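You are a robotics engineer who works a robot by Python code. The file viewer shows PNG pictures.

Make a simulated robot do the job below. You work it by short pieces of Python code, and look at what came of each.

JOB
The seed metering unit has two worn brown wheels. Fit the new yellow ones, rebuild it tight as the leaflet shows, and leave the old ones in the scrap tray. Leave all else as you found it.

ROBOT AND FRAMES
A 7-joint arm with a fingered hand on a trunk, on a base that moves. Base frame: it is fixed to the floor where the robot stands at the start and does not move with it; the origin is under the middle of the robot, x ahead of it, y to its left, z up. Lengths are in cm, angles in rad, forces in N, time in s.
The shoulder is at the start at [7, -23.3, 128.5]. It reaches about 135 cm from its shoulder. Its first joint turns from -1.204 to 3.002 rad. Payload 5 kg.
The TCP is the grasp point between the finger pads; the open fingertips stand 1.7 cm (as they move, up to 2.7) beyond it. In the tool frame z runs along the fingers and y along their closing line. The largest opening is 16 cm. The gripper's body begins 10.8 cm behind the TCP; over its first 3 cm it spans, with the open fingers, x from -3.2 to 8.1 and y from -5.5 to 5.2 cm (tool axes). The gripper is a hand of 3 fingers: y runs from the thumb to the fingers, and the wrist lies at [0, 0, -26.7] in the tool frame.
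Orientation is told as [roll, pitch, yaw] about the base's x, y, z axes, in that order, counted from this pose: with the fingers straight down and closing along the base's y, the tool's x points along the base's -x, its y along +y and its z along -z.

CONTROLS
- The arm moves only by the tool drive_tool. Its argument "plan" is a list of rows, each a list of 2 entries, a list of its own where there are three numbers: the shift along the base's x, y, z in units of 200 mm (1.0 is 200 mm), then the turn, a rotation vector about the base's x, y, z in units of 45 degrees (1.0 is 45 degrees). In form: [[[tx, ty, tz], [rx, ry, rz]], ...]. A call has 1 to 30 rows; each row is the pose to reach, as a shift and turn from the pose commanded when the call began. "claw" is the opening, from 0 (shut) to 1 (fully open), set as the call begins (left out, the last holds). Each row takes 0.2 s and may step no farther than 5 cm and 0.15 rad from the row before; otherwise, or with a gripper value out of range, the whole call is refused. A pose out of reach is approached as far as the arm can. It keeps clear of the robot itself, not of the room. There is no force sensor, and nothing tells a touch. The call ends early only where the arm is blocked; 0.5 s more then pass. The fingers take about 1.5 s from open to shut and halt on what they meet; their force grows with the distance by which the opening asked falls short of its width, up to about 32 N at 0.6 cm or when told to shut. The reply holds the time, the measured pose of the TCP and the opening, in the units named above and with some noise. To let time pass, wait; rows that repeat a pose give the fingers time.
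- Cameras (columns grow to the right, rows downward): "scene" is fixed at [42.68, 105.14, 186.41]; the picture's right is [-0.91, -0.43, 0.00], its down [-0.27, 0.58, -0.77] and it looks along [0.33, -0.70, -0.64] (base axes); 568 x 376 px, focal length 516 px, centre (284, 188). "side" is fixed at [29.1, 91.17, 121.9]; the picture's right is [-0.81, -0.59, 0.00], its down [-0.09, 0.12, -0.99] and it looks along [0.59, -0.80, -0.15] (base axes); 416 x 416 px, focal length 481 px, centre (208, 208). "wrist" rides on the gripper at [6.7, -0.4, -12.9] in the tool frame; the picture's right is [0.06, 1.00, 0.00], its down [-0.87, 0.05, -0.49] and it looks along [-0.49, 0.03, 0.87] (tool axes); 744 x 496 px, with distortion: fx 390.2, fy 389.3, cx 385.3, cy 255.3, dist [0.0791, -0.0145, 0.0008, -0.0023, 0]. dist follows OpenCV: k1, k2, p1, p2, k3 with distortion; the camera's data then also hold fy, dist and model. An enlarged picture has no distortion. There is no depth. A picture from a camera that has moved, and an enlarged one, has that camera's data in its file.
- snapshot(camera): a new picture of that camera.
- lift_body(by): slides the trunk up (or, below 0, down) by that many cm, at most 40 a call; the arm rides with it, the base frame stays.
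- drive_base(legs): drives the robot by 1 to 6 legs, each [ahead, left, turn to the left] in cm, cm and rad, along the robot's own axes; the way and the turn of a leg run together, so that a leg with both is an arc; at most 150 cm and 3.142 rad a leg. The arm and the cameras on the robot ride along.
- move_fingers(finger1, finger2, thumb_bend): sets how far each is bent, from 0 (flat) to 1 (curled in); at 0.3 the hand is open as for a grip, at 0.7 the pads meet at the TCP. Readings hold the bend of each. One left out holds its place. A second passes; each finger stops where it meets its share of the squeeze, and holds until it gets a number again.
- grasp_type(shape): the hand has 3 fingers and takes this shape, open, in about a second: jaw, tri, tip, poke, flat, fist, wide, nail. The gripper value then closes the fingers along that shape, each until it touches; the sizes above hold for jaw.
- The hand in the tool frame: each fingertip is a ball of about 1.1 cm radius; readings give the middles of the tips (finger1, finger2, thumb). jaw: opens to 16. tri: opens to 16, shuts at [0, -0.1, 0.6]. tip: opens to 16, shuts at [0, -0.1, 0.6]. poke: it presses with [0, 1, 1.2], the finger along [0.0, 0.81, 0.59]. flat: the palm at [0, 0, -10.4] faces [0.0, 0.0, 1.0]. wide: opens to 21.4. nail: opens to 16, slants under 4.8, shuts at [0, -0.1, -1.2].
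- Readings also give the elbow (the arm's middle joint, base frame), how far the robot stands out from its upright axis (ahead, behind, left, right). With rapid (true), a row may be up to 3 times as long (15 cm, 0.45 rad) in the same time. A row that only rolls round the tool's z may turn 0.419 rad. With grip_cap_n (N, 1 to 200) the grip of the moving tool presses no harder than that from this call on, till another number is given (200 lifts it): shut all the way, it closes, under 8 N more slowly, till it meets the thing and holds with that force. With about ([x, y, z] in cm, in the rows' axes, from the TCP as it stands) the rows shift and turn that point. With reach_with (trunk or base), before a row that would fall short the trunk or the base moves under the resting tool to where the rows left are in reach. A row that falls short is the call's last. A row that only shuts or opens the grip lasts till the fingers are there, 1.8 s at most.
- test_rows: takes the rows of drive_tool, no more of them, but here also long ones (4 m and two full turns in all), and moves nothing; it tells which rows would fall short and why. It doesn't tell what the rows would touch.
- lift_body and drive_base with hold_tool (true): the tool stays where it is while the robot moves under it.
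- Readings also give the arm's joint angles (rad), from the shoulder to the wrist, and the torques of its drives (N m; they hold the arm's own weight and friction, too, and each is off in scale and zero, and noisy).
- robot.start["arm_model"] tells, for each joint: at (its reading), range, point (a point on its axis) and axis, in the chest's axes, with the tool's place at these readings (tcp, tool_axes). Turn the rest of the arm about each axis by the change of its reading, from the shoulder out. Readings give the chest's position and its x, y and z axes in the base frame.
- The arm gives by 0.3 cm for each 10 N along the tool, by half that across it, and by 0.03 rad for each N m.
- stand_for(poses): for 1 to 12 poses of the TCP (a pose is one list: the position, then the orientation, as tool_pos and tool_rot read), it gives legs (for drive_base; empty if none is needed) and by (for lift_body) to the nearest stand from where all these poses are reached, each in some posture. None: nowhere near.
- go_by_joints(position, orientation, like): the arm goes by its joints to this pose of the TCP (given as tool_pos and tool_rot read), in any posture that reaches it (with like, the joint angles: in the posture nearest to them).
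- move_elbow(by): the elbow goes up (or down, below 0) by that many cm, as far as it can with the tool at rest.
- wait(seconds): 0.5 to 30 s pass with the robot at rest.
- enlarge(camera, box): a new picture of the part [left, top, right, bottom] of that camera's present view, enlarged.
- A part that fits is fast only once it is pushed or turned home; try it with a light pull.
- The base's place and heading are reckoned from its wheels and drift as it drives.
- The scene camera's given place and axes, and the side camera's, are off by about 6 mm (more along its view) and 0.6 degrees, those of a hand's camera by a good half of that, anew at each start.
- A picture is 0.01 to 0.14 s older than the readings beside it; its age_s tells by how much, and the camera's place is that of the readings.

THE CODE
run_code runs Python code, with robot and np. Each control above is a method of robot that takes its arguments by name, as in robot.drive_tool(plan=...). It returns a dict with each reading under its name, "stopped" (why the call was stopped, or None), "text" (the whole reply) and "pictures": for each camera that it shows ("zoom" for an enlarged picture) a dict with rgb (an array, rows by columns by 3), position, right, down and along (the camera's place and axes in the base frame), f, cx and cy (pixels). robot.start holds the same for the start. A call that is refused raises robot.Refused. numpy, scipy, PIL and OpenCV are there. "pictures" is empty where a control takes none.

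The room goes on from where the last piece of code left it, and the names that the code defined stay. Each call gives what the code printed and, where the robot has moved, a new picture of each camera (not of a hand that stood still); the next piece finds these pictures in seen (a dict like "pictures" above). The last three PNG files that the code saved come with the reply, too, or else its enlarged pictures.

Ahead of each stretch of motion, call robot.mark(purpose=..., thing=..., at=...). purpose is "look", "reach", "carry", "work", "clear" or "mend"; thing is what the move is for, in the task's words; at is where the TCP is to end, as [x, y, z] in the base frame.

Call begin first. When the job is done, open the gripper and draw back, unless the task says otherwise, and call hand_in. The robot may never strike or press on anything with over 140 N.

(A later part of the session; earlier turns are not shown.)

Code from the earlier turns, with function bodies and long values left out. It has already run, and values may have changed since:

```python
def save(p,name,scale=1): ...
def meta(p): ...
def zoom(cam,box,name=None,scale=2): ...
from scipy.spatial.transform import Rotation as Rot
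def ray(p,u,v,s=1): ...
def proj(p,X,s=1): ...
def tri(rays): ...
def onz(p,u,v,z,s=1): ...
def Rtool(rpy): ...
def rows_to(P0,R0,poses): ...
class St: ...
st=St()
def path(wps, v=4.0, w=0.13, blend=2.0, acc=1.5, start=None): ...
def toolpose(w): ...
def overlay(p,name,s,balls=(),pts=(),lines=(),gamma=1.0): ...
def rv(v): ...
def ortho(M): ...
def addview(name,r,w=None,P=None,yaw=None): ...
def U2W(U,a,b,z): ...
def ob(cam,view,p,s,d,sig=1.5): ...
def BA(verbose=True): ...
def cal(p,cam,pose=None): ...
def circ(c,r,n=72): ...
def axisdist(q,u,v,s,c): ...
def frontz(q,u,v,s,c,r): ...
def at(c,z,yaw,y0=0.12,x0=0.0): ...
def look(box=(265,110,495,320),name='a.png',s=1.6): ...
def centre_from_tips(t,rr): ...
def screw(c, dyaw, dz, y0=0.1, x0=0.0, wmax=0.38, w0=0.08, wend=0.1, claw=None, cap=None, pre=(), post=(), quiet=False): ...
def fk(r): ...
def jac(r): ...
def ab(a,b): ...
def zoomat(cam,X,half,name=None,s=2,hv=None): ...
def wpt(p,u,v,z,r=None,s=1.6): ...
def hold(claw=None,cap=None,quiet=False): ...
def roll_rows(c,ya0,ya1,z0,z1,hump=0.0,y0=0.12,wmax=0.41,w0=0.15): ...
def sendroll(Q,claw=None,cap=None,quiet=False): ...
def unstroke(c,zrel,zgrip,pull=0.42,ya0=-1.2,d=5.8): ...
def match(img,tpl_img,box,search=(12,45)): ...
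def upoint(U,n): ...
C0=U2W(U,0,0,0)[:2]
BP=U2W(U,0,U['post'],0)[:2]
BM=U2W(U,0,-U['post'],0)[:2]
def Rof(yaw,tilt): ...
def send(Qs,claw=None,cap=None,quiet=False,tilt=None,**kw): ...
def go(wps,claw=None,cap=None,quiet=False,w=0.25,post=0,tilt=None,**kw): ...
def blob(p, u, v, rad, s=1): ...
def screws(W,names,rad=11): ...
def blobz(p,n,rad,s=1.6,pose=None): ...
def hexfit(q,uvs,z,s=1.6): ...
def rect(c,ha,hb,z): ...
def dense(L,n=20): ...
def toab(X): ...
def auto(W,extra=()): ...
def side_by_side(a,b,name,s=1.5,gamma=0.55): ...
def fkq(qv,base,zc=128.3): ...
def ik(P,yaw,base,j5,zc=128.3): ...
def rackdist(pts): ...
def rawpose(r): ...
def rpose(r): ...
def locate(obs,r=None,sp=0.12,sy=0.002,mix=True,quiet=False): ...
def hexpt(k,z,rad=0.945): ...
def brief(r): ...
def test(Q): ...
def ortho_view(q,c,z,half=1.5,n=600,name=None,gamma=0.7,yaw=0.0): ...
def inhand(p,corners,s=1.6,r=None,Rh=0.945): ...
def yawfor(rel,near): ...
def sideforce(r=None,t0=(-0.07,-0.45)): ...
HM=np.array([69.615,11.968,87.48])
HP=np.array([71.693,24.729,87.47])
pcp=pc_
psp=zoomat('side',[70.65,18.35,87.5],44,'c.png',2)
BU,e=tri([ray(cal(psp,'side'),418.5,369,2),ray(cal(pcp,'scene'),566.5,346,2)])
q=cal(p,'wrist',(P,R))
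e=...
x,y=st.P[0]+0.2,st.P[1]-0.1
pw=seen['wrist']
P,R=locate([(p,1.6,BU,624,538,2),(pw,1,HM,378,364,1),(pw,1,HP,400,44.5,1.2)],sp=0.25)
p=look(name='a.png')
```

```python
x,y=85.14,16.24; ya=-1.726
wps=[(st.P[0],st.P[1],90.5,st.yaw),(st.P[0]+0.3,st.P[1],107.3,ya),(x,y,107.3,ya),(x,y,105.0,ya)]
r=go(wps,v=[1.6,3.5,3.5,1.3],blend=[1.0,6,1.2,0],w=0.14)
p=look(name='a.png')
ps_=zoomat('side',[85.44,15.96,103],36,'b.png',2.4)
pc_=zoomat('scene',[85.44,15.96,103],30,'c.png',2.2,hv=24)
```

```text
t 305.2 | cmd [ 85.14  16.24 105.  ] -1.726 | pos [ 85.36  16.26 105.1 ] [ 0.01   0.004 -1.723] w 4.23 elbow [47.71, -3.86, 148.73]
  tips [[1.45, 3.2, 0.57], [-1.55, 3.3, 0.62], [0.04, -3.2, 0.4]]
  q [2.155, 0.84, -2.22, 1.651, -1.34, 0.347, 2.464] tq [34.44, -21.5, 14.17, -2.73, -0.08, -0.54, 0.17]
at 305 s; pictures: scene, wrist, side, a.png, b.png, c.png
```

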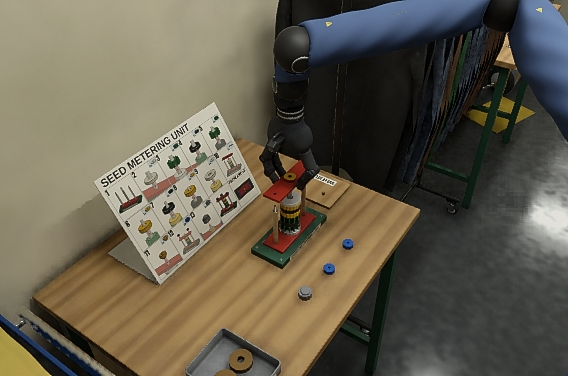

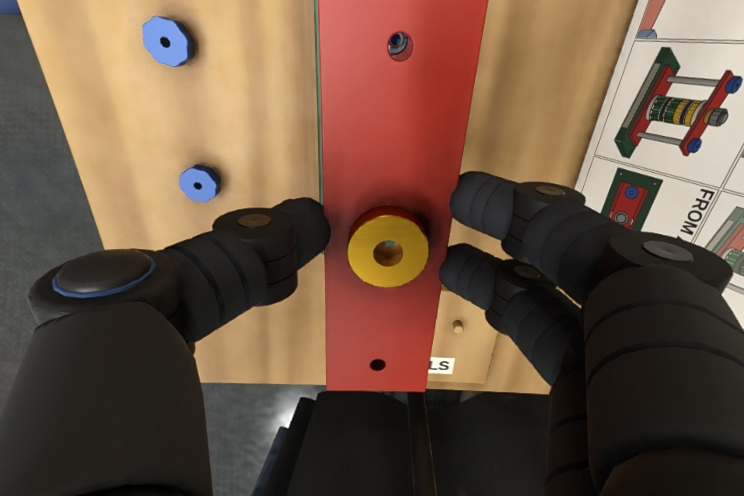

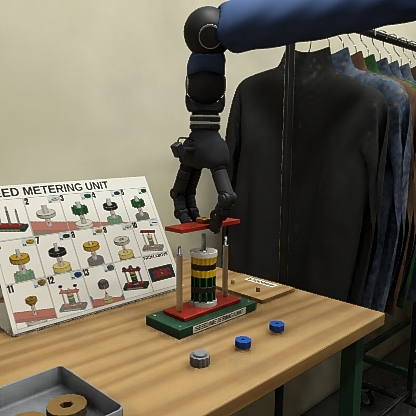

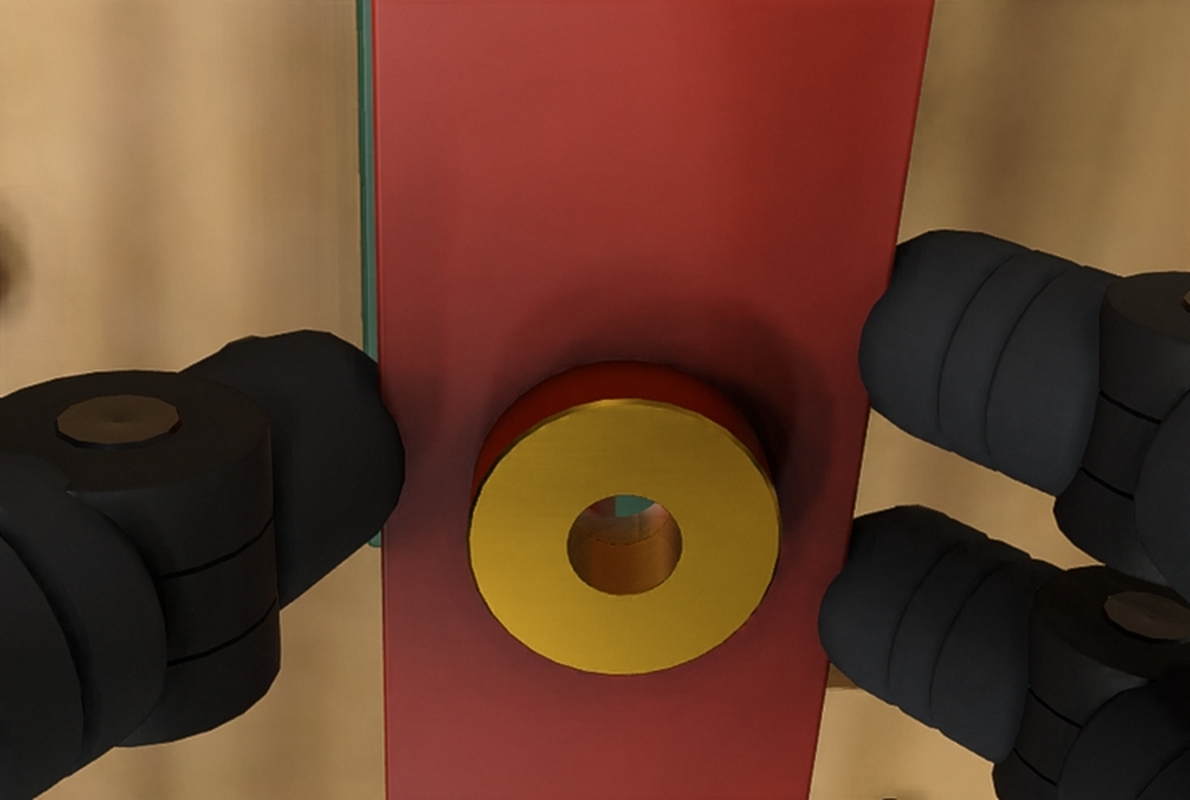

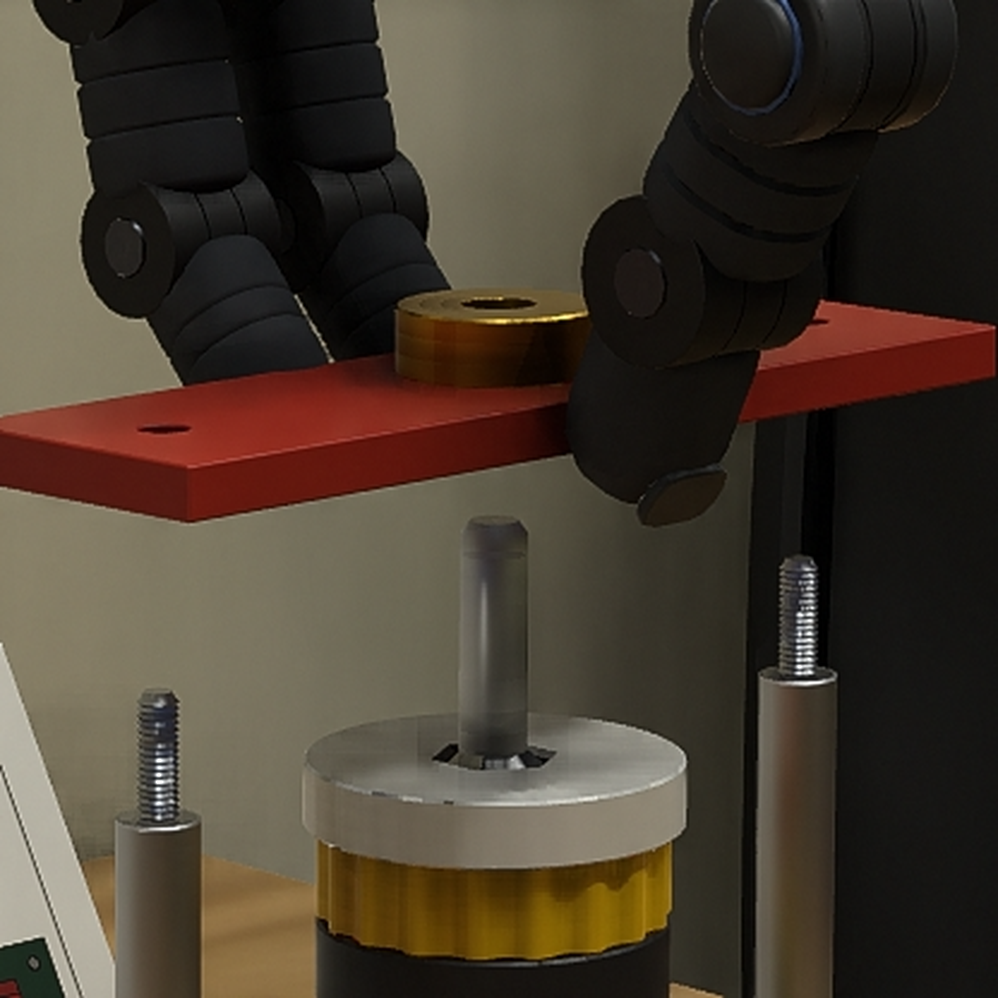

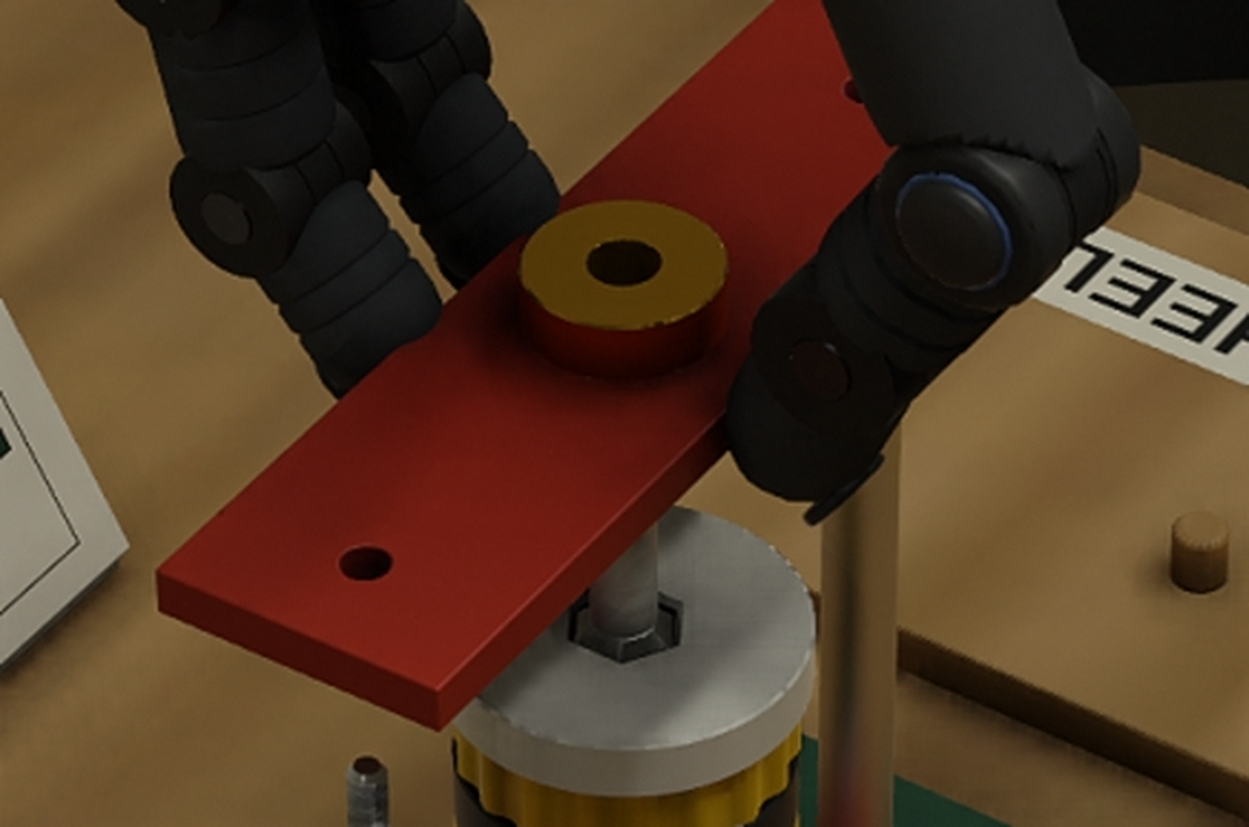

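```python
qs,qc=cal(ps_,'side'),cal(pc_,'scene')
Xb,e=tri([ray(qs,498,303,2.4),ray(qc,624,262,2.2)]); print('bore',Xb,e,Xb[:2]-C0)
Xh,e=tri([ray(qs,163,429,2.4),ray(qc,365.5,563.5,2.2)]); print('hole+',Xh,e,Xh[:2]-BP)
Xs,e=tri([ray(qs,158.5,691,2.4),ray(qc,368,765,2.2)]); print('stud+',Xs,e,Xs[:2]-BP)
print(axisdist(qs,494,521,2.4,C0),axisdist(qc,623,610,2.2,C0))
ph=zoom('wrist',[350,12,450,80],'a.png',1.4)
pn=zoom('wrist',[80,0,290,220],'b.png',1.8)
```

```text
bore [ 85.471  15.859 105.855] [0.0, 0.0] [ 0.032 -0.099]
hole+ [ 86.42   22.275 104.855] [0.0, 0.0] [-0.022 -0.09 ]
stud+ [ 86.422  22.375 101.199] [0.0, 0.0] [-0.02   0.009]
(0.006, 102.68) (0.02, 99.41)
at 305 s; pictures: a.png, b.png
```

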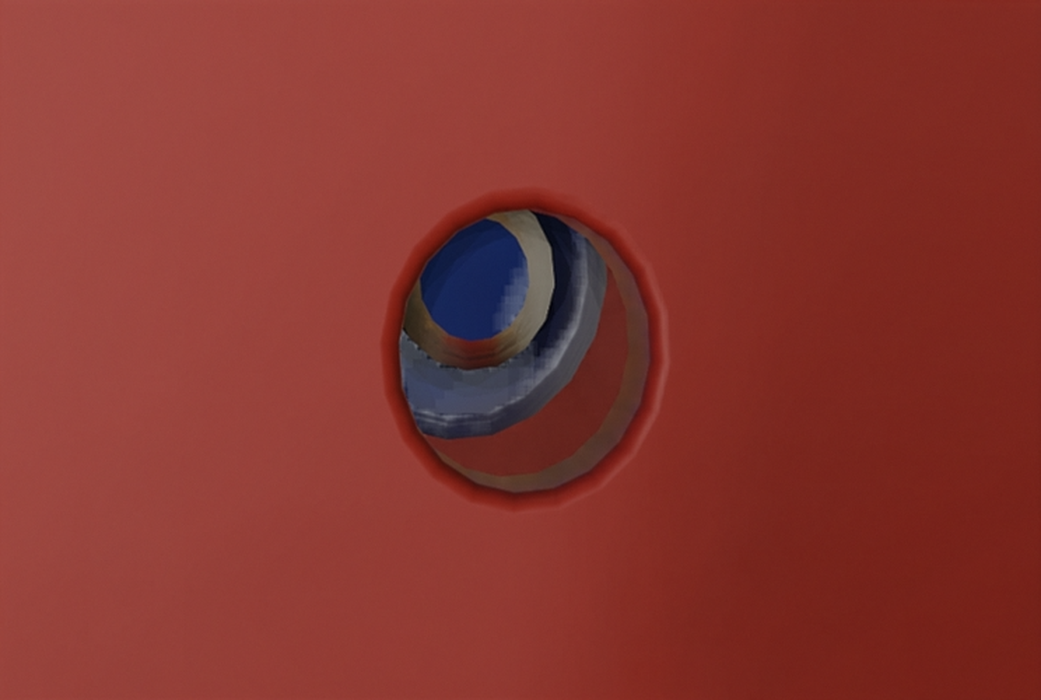

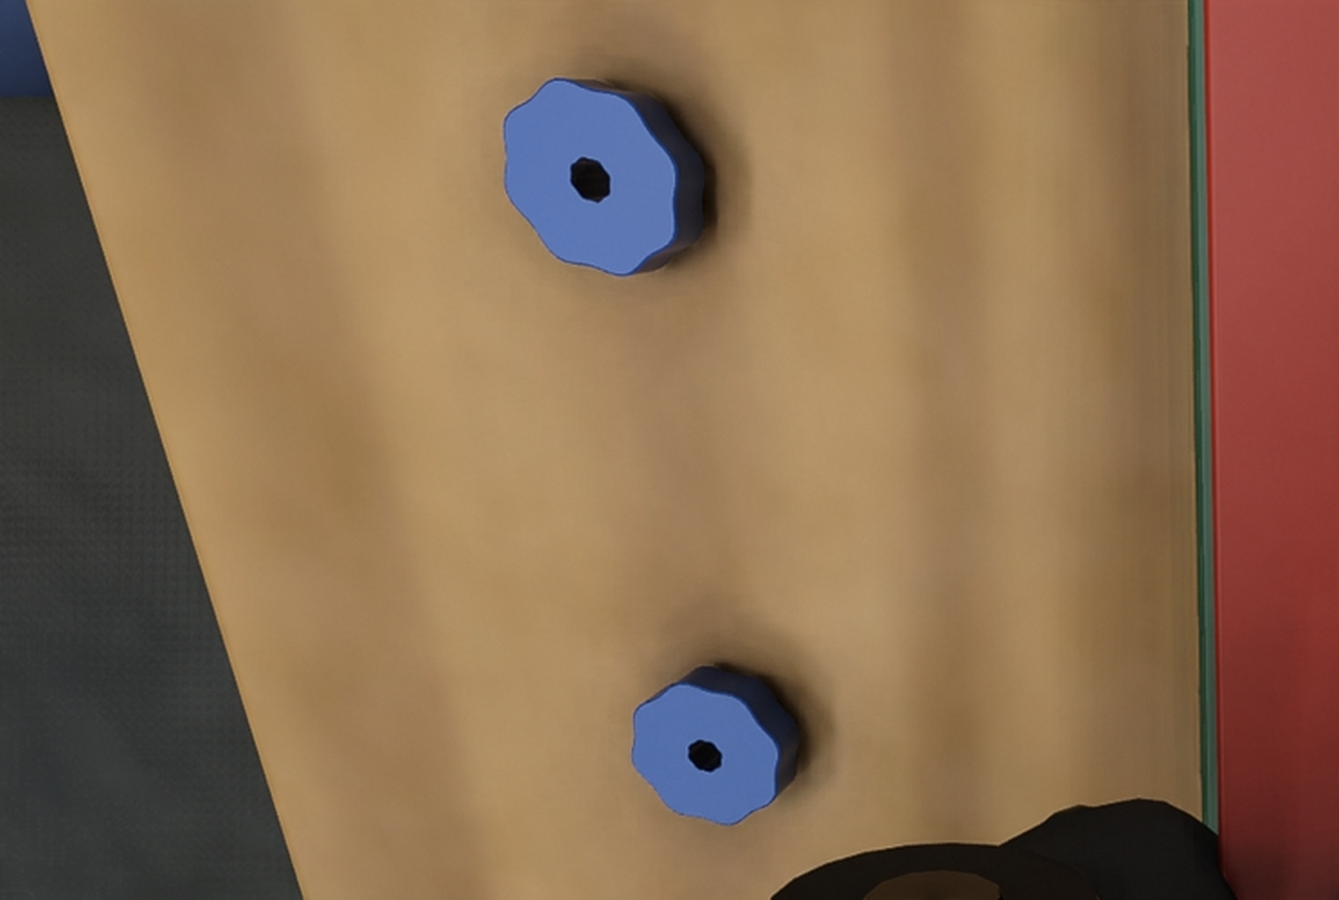

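```python
P,R=rpose(st.last); print(P)
pw=seen['wrist']
P,R=locate([(ph,1.4,'stud+',474,279,3),(ph,1.4,Xh,525,350,30),(p,1.6,Xb,624.5,544.5,3)],sp=0.25)
q=cal(ph,'wrist',(P,R))
print('hole+',onz(q,525,350,104.855,1.4)[:2]-BP,'bore',onz(cal(p,'wrist',(P,R)),624.5,544.5,105.855,1.6)[:2]-C0,'hole-',onz(cal(pw,'wrist',(P,R)),377.5,365,104.855,1)[:2]-BM)
TB=R.T@(Xb-P); print(TB)
qn=cal(pn,'wrist',(P,R)); print(onz(qn,590,180,86.77,1.8),onz(qn,705,756,86.77,1.8))
```

```text
[ 85.361  16.258 105.1  ]
located [ 85.501  16.044 105.   ] drot [-0.    -0.001 -0.001] sd [0.015 0.012 0.057 0.002] res [ 0.5  0.2 -0.2 -0.6 -1.  -0.3]
hole+ [-0.005 -0.137] bore [ 0.06 -0.11] hole- [ 0.06  -0.051]
[-0.184  0.008 -0.856]
[71.347 23.113 86.77 ] [70.08  13.103 86.77 ]
at 305 s; pictures: none, as the robot has not moved
```

```python
q=cal(p,'wrist',(P,R))
E=np.array([onz(q,u,v,105.855,1.6) for u,v in [(567,542),(683,547),(624,595),(626,494)]]); cb=E[:,:2].mean(0); rb=np.linalg.norm(E[:,:2]-cb,axis=1); print(rb)
o,d=ray(q,624,517,1.6); a=d[:2]@d[:2]; b=2*d[:2]@(o[:2]-cb); cc=(o[:2]-cb)@(o[:2]-cb)-rb.mean()**2
tt=(-b+np.sqrt(b*b-4*a*cc))/2/a; zb=o[2]+tt*d[2]; print('sleeve bottom',zb)
dz=-(zb-102.69-0.25); print(dz)
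x,y=st.P[0]-0.0,st.P[1]+0.05
r=go([(x,y,st.P[2]+dz,st.yaw-0.006)],v=0.5)
p=look(name='a.png')
ps_=zoomat('side',[85.44,15.96,103],36,'b.png',2.4)
pc_=zoomat('scene',[85.44,15.96,103],30,'c.png',2.2,hv=24)
```

```text
[0.545 0.545 0.546 0.535]
sleeve bottom 104.26354876511613
-1.3235487651161293
t 306.1 | cmd [ 85.14   16.29  103.676] -1.732 | pos [ 85.26  16.5  103.96] [ 0.018  0.009 -1.734] w 4.23 elbow [47.43, -4.2, 147.8]
  tips [[1.45, 3.2, 0.57], [-1.55, 3.3, 0.62], [0.04, -3.2, 0.4]]
  q [2.142, 0.85, -2.215, 1.663, -1.325, 0.33, 2.484] tq [33.67, -21.75, 13.48, -3.77, -0.06, -0.44, 0.05]
at 306 s; pictures: scene, wrist, side, a.png, b.png, c.png
```

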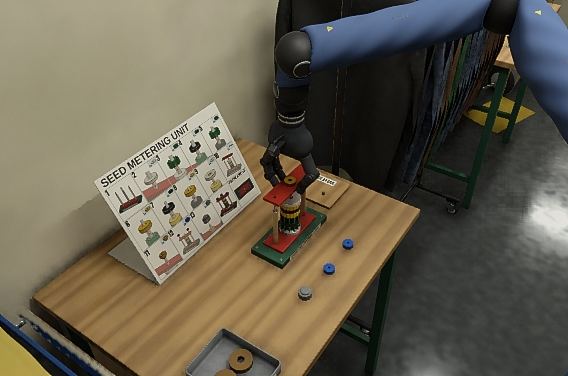

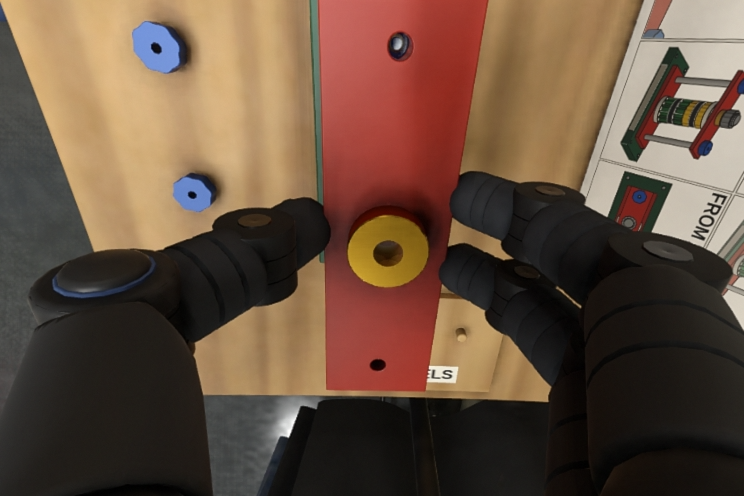

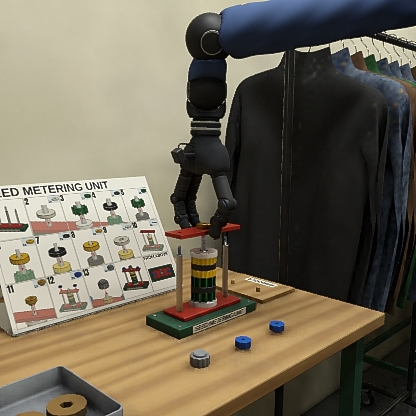

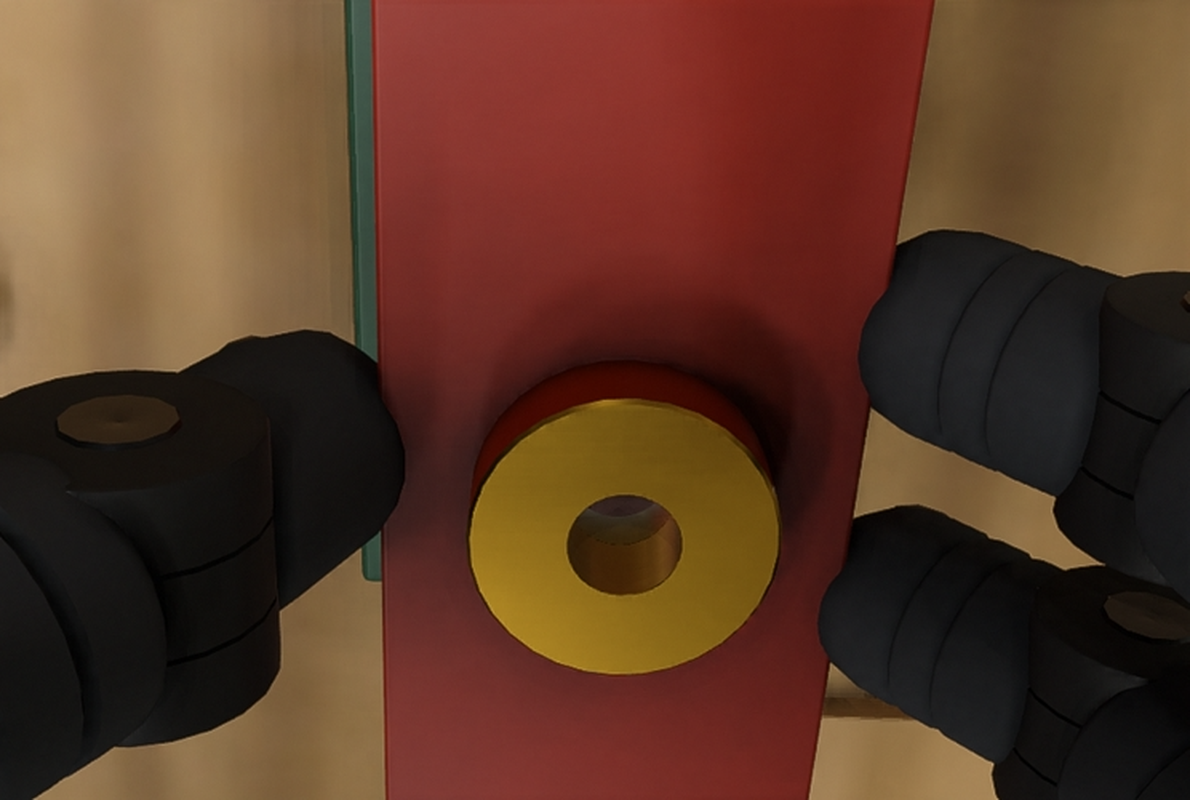

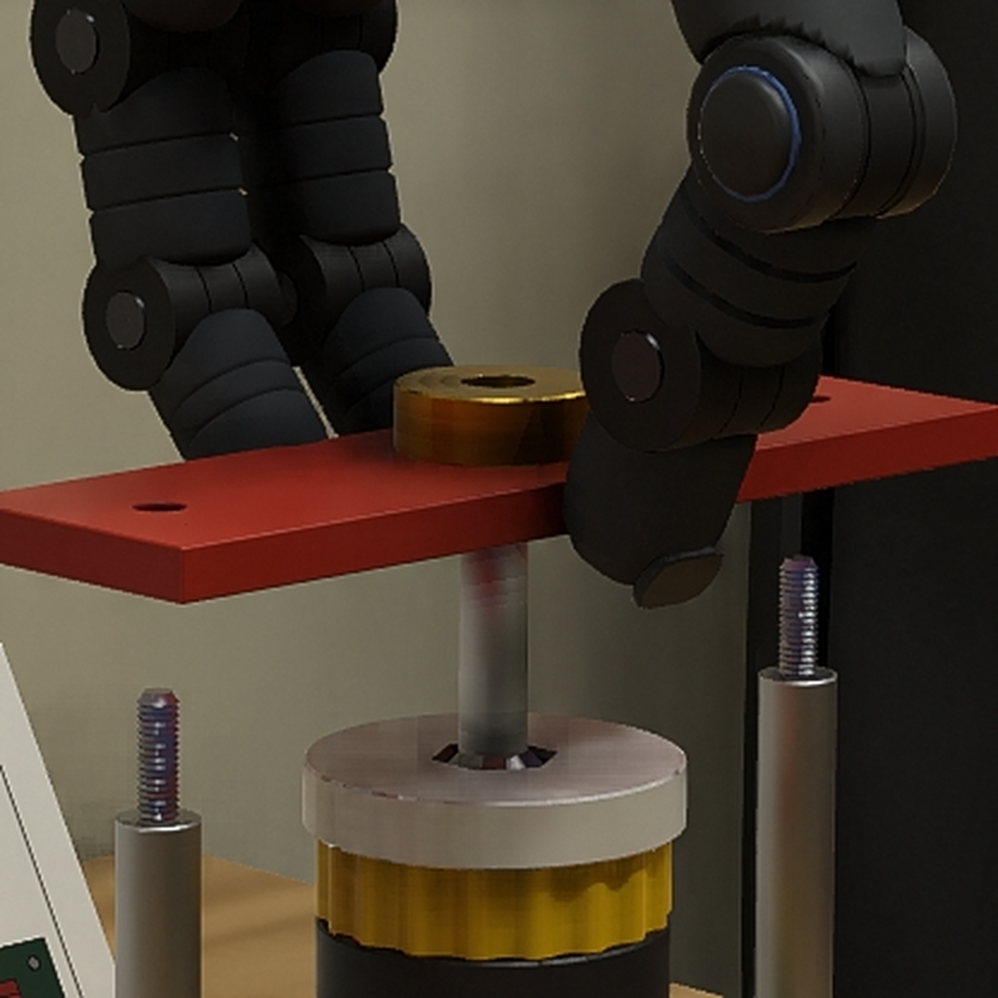

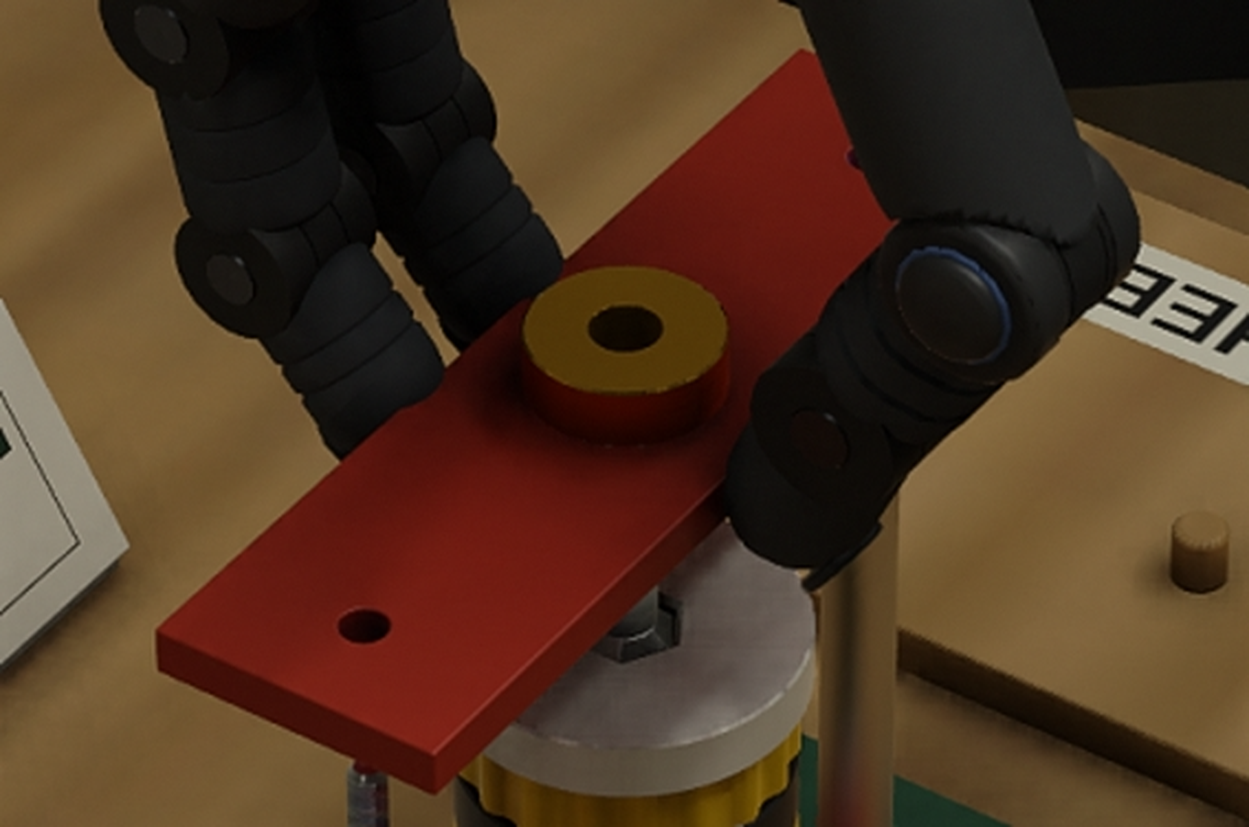

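```python
qs,qc=cal(ps_,'side'),cal(pc_,'scene')
Xb,e=tri([ray(qs,497.5,381,2.4),ray(qc,625.5,328.5,2.2)]); print('bore',Xb,e,Xb[:2]-C0)
Xh,e=tri([ray(qs,159.5,507,2.4),ray(qc,364,625.5,2.2)]); print('hole+',Xh,e,Xh[:2]-BP)
ph=zoom('wrist',[350,12,450,80],'a.png',1.4)
pb=zoom('wrist',[338,218,438,286],'b.png',1.4)
```

```text
bore [ 85.401  15.959 104.737] [0.0, 0.0] [-0.038  0.   ]
hole+ [ 86.431  22.345 103.774] [0.01, 0.01] [-0.011 -0.02 ]
at 306 s; pictures: a.png, b.png
```

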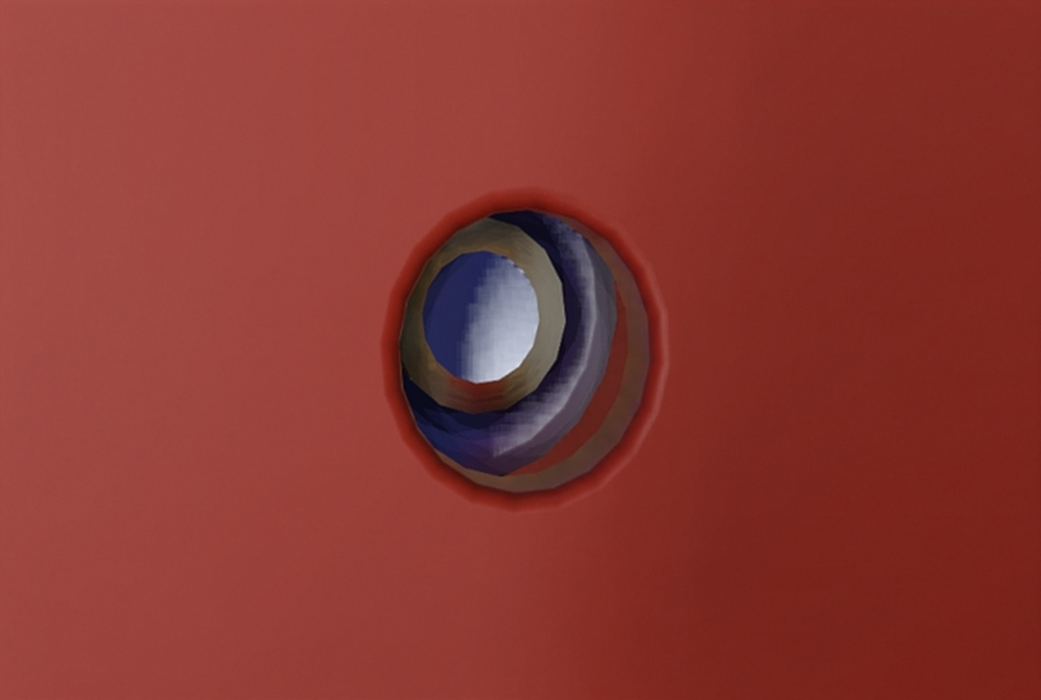

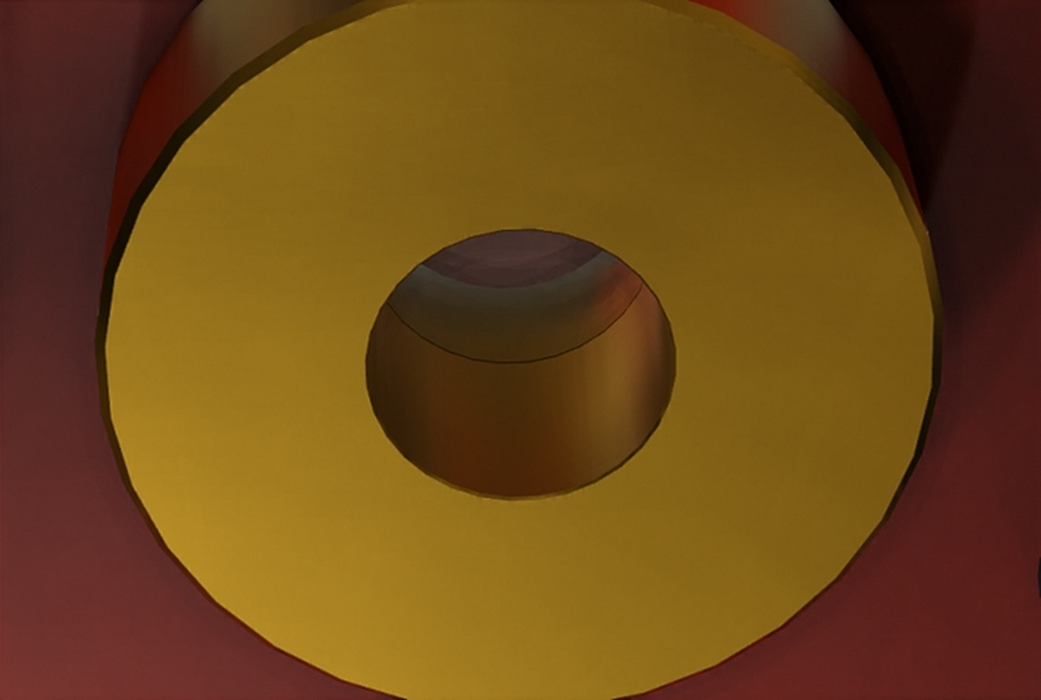

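```python
r=go([(st.P[0]+0.02,st.P[1]-0.02,st.P[2]-1.6,st.yaw)],v=0.35)
print(sideforce())
ph=zoom('wrist',[300,0,500,300],'a.png',1.8)
ps_=zoomat('side',[85.44,15.96,103],36,'b.png',2.4)
pc_=zoomat('scene',[85.44,15.96,102],30,'c.png',2.2,hv=24)
```

```text
t 307.5 | cmd [ 85.16   16.27  102.076] -1.732 | pos [ 85.29  16.35 102.31] [ 0.018  0.009 -1.734] w 4.23 elbow [47.97, -4.29, 147.48]
  tips [[1.45, 3.2, 0.57], [-1.55, 3.3, 0.62], [0.04, -3.2, 0.4]]
  q [2.129, 0.85, -2.231, 1.667, -1.297, 0.319, 2.491] tq [33.91, -19.86, 13.38, -3.49, -0.03, -0.61, 0.27]
[ 0.497 -0.356]
at 307 s; pictures: scene, wrist, side, a.png, b.png, c.png
```

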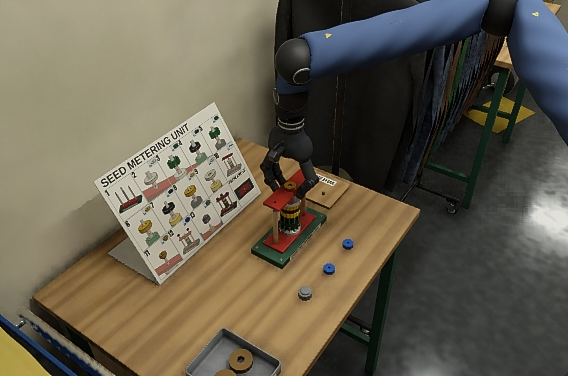

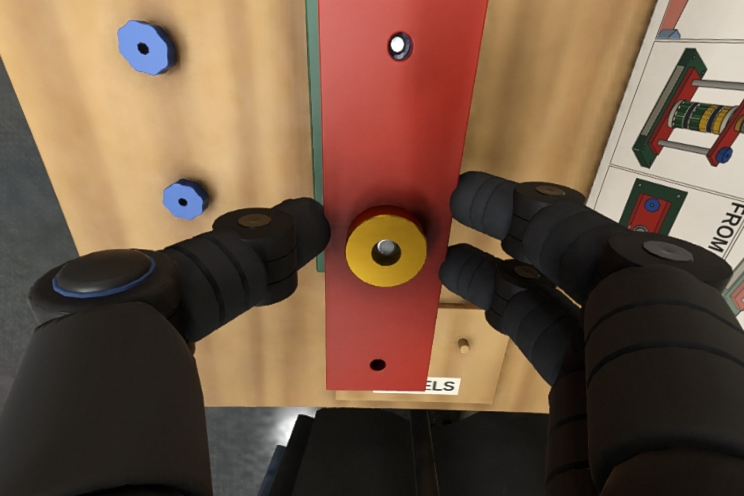

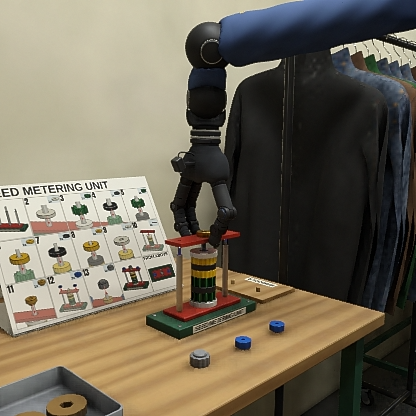

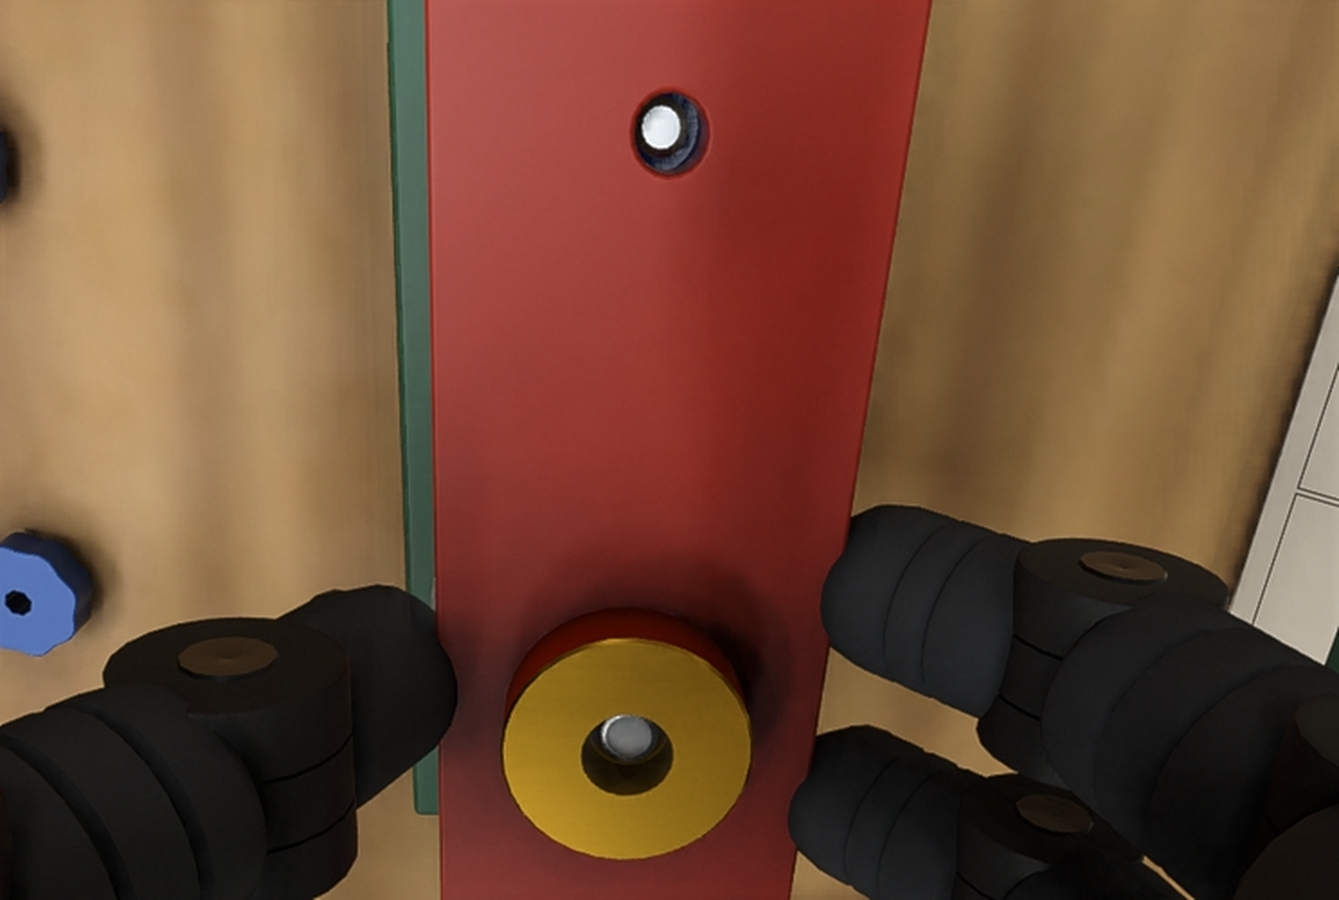

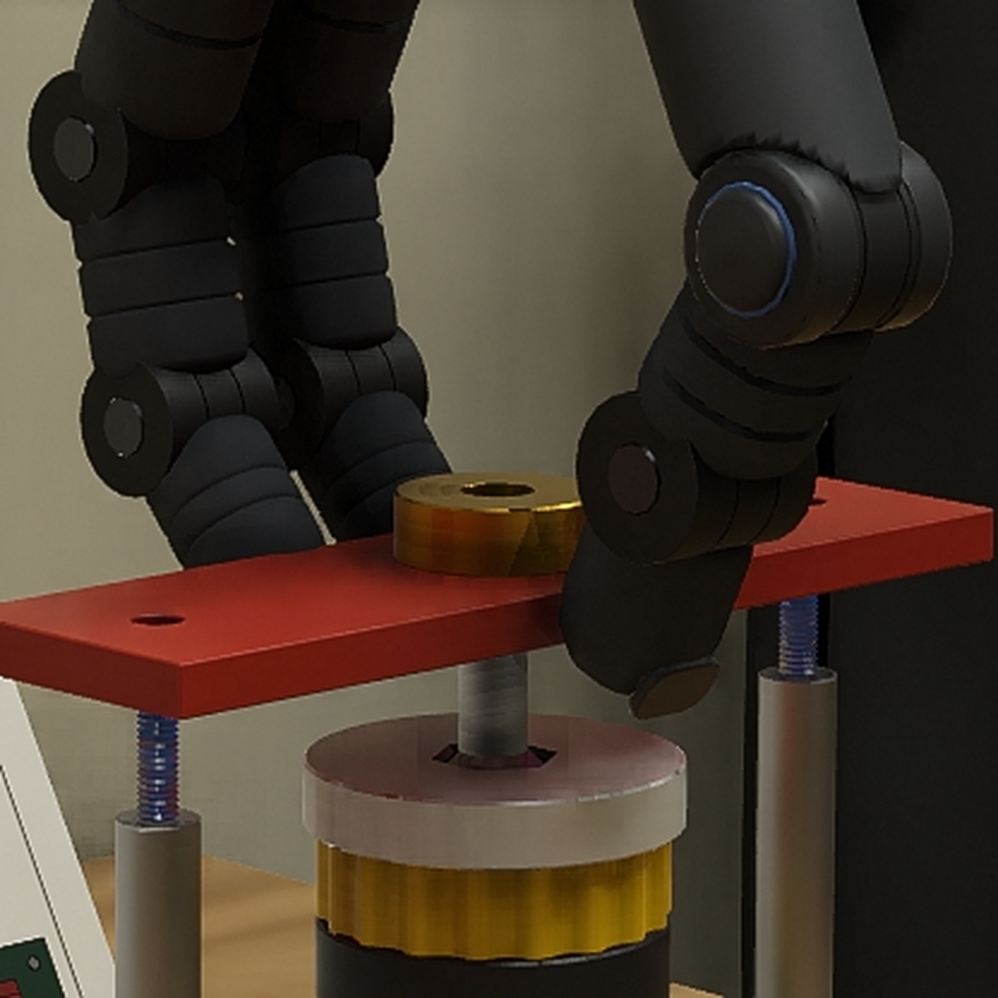

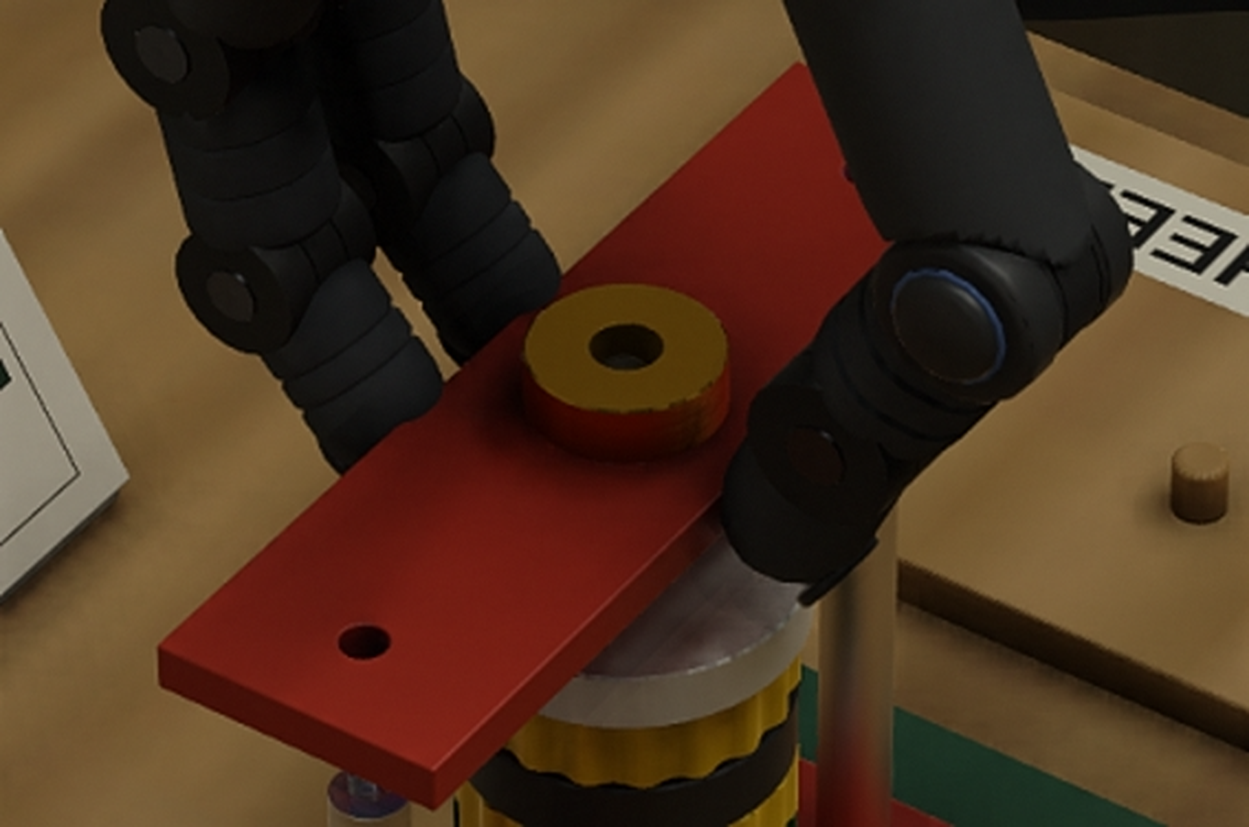

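```python
qs,qc=cal(ps_,'side'),cal(pc_,'scene')
Xb,e=tri([ray(qs,497.5,489,2.4),ray(qc,626,346,2.2)]); print('bore',Xb,e,Xb[:2]-C0)
Xh,e=tri([ray(qs,157,620,2.4),ray(qc,364,642,2.2)]); print('hole+',Xh,e,Xh[:2]-BP)
zc=st.P[2]-(Xh[2]-100.2)-0.2; print(zc)
x,y=st.P[0]-0.04,st.P[1]+0.02
r=go([(x,y,st.P[2]-0.8,st.yaw),(x,y,zc,st.yaw)],v=[0.3,0.45],blend=[0.1,0],post=1)
print(sideforce())
ph=zoom('wrist',[250,0,550,420],'a.png',1.8)
ps_=zoomat('side',[85.44,15.96,101],36,'b.png',2.4)
pc_=zoomat('scene',[85.44,15.96,100.5],30,'c.png',2.2,hv=24)
```

```text
bore [ 85.385  15.975 103.158] [0.01, 0.01] [-0.055  0.016]
hole+ [ 86.465  22.358 102.188] [0.0, 0.0] [ 0.023 -0.007]
99.88857057335879
t 308.9 | cmd [85.12  16.29  99.889] -1.732 | pos [ 85.26  16.38 100.36] [ 0.02   0.009 -1.734] w 4.23 elbow [48.19, -4.31, 146.41]
  tips [[1.45, 3.2, 0.57], [-1.55, 3.3, 0.62], [0.04, -3.2, 0.4]]
  q [2.1, 0.855, -2.227, 1.67, -1.279, 0.297, 2.494] tq [29.91, -18.51, 10.51, -1.28, 0.03, 0.14, 0.1]
[-1.325  1.794]
at 309 s; pictures: scene, wrist, side, a.png, b.png, c.png
```

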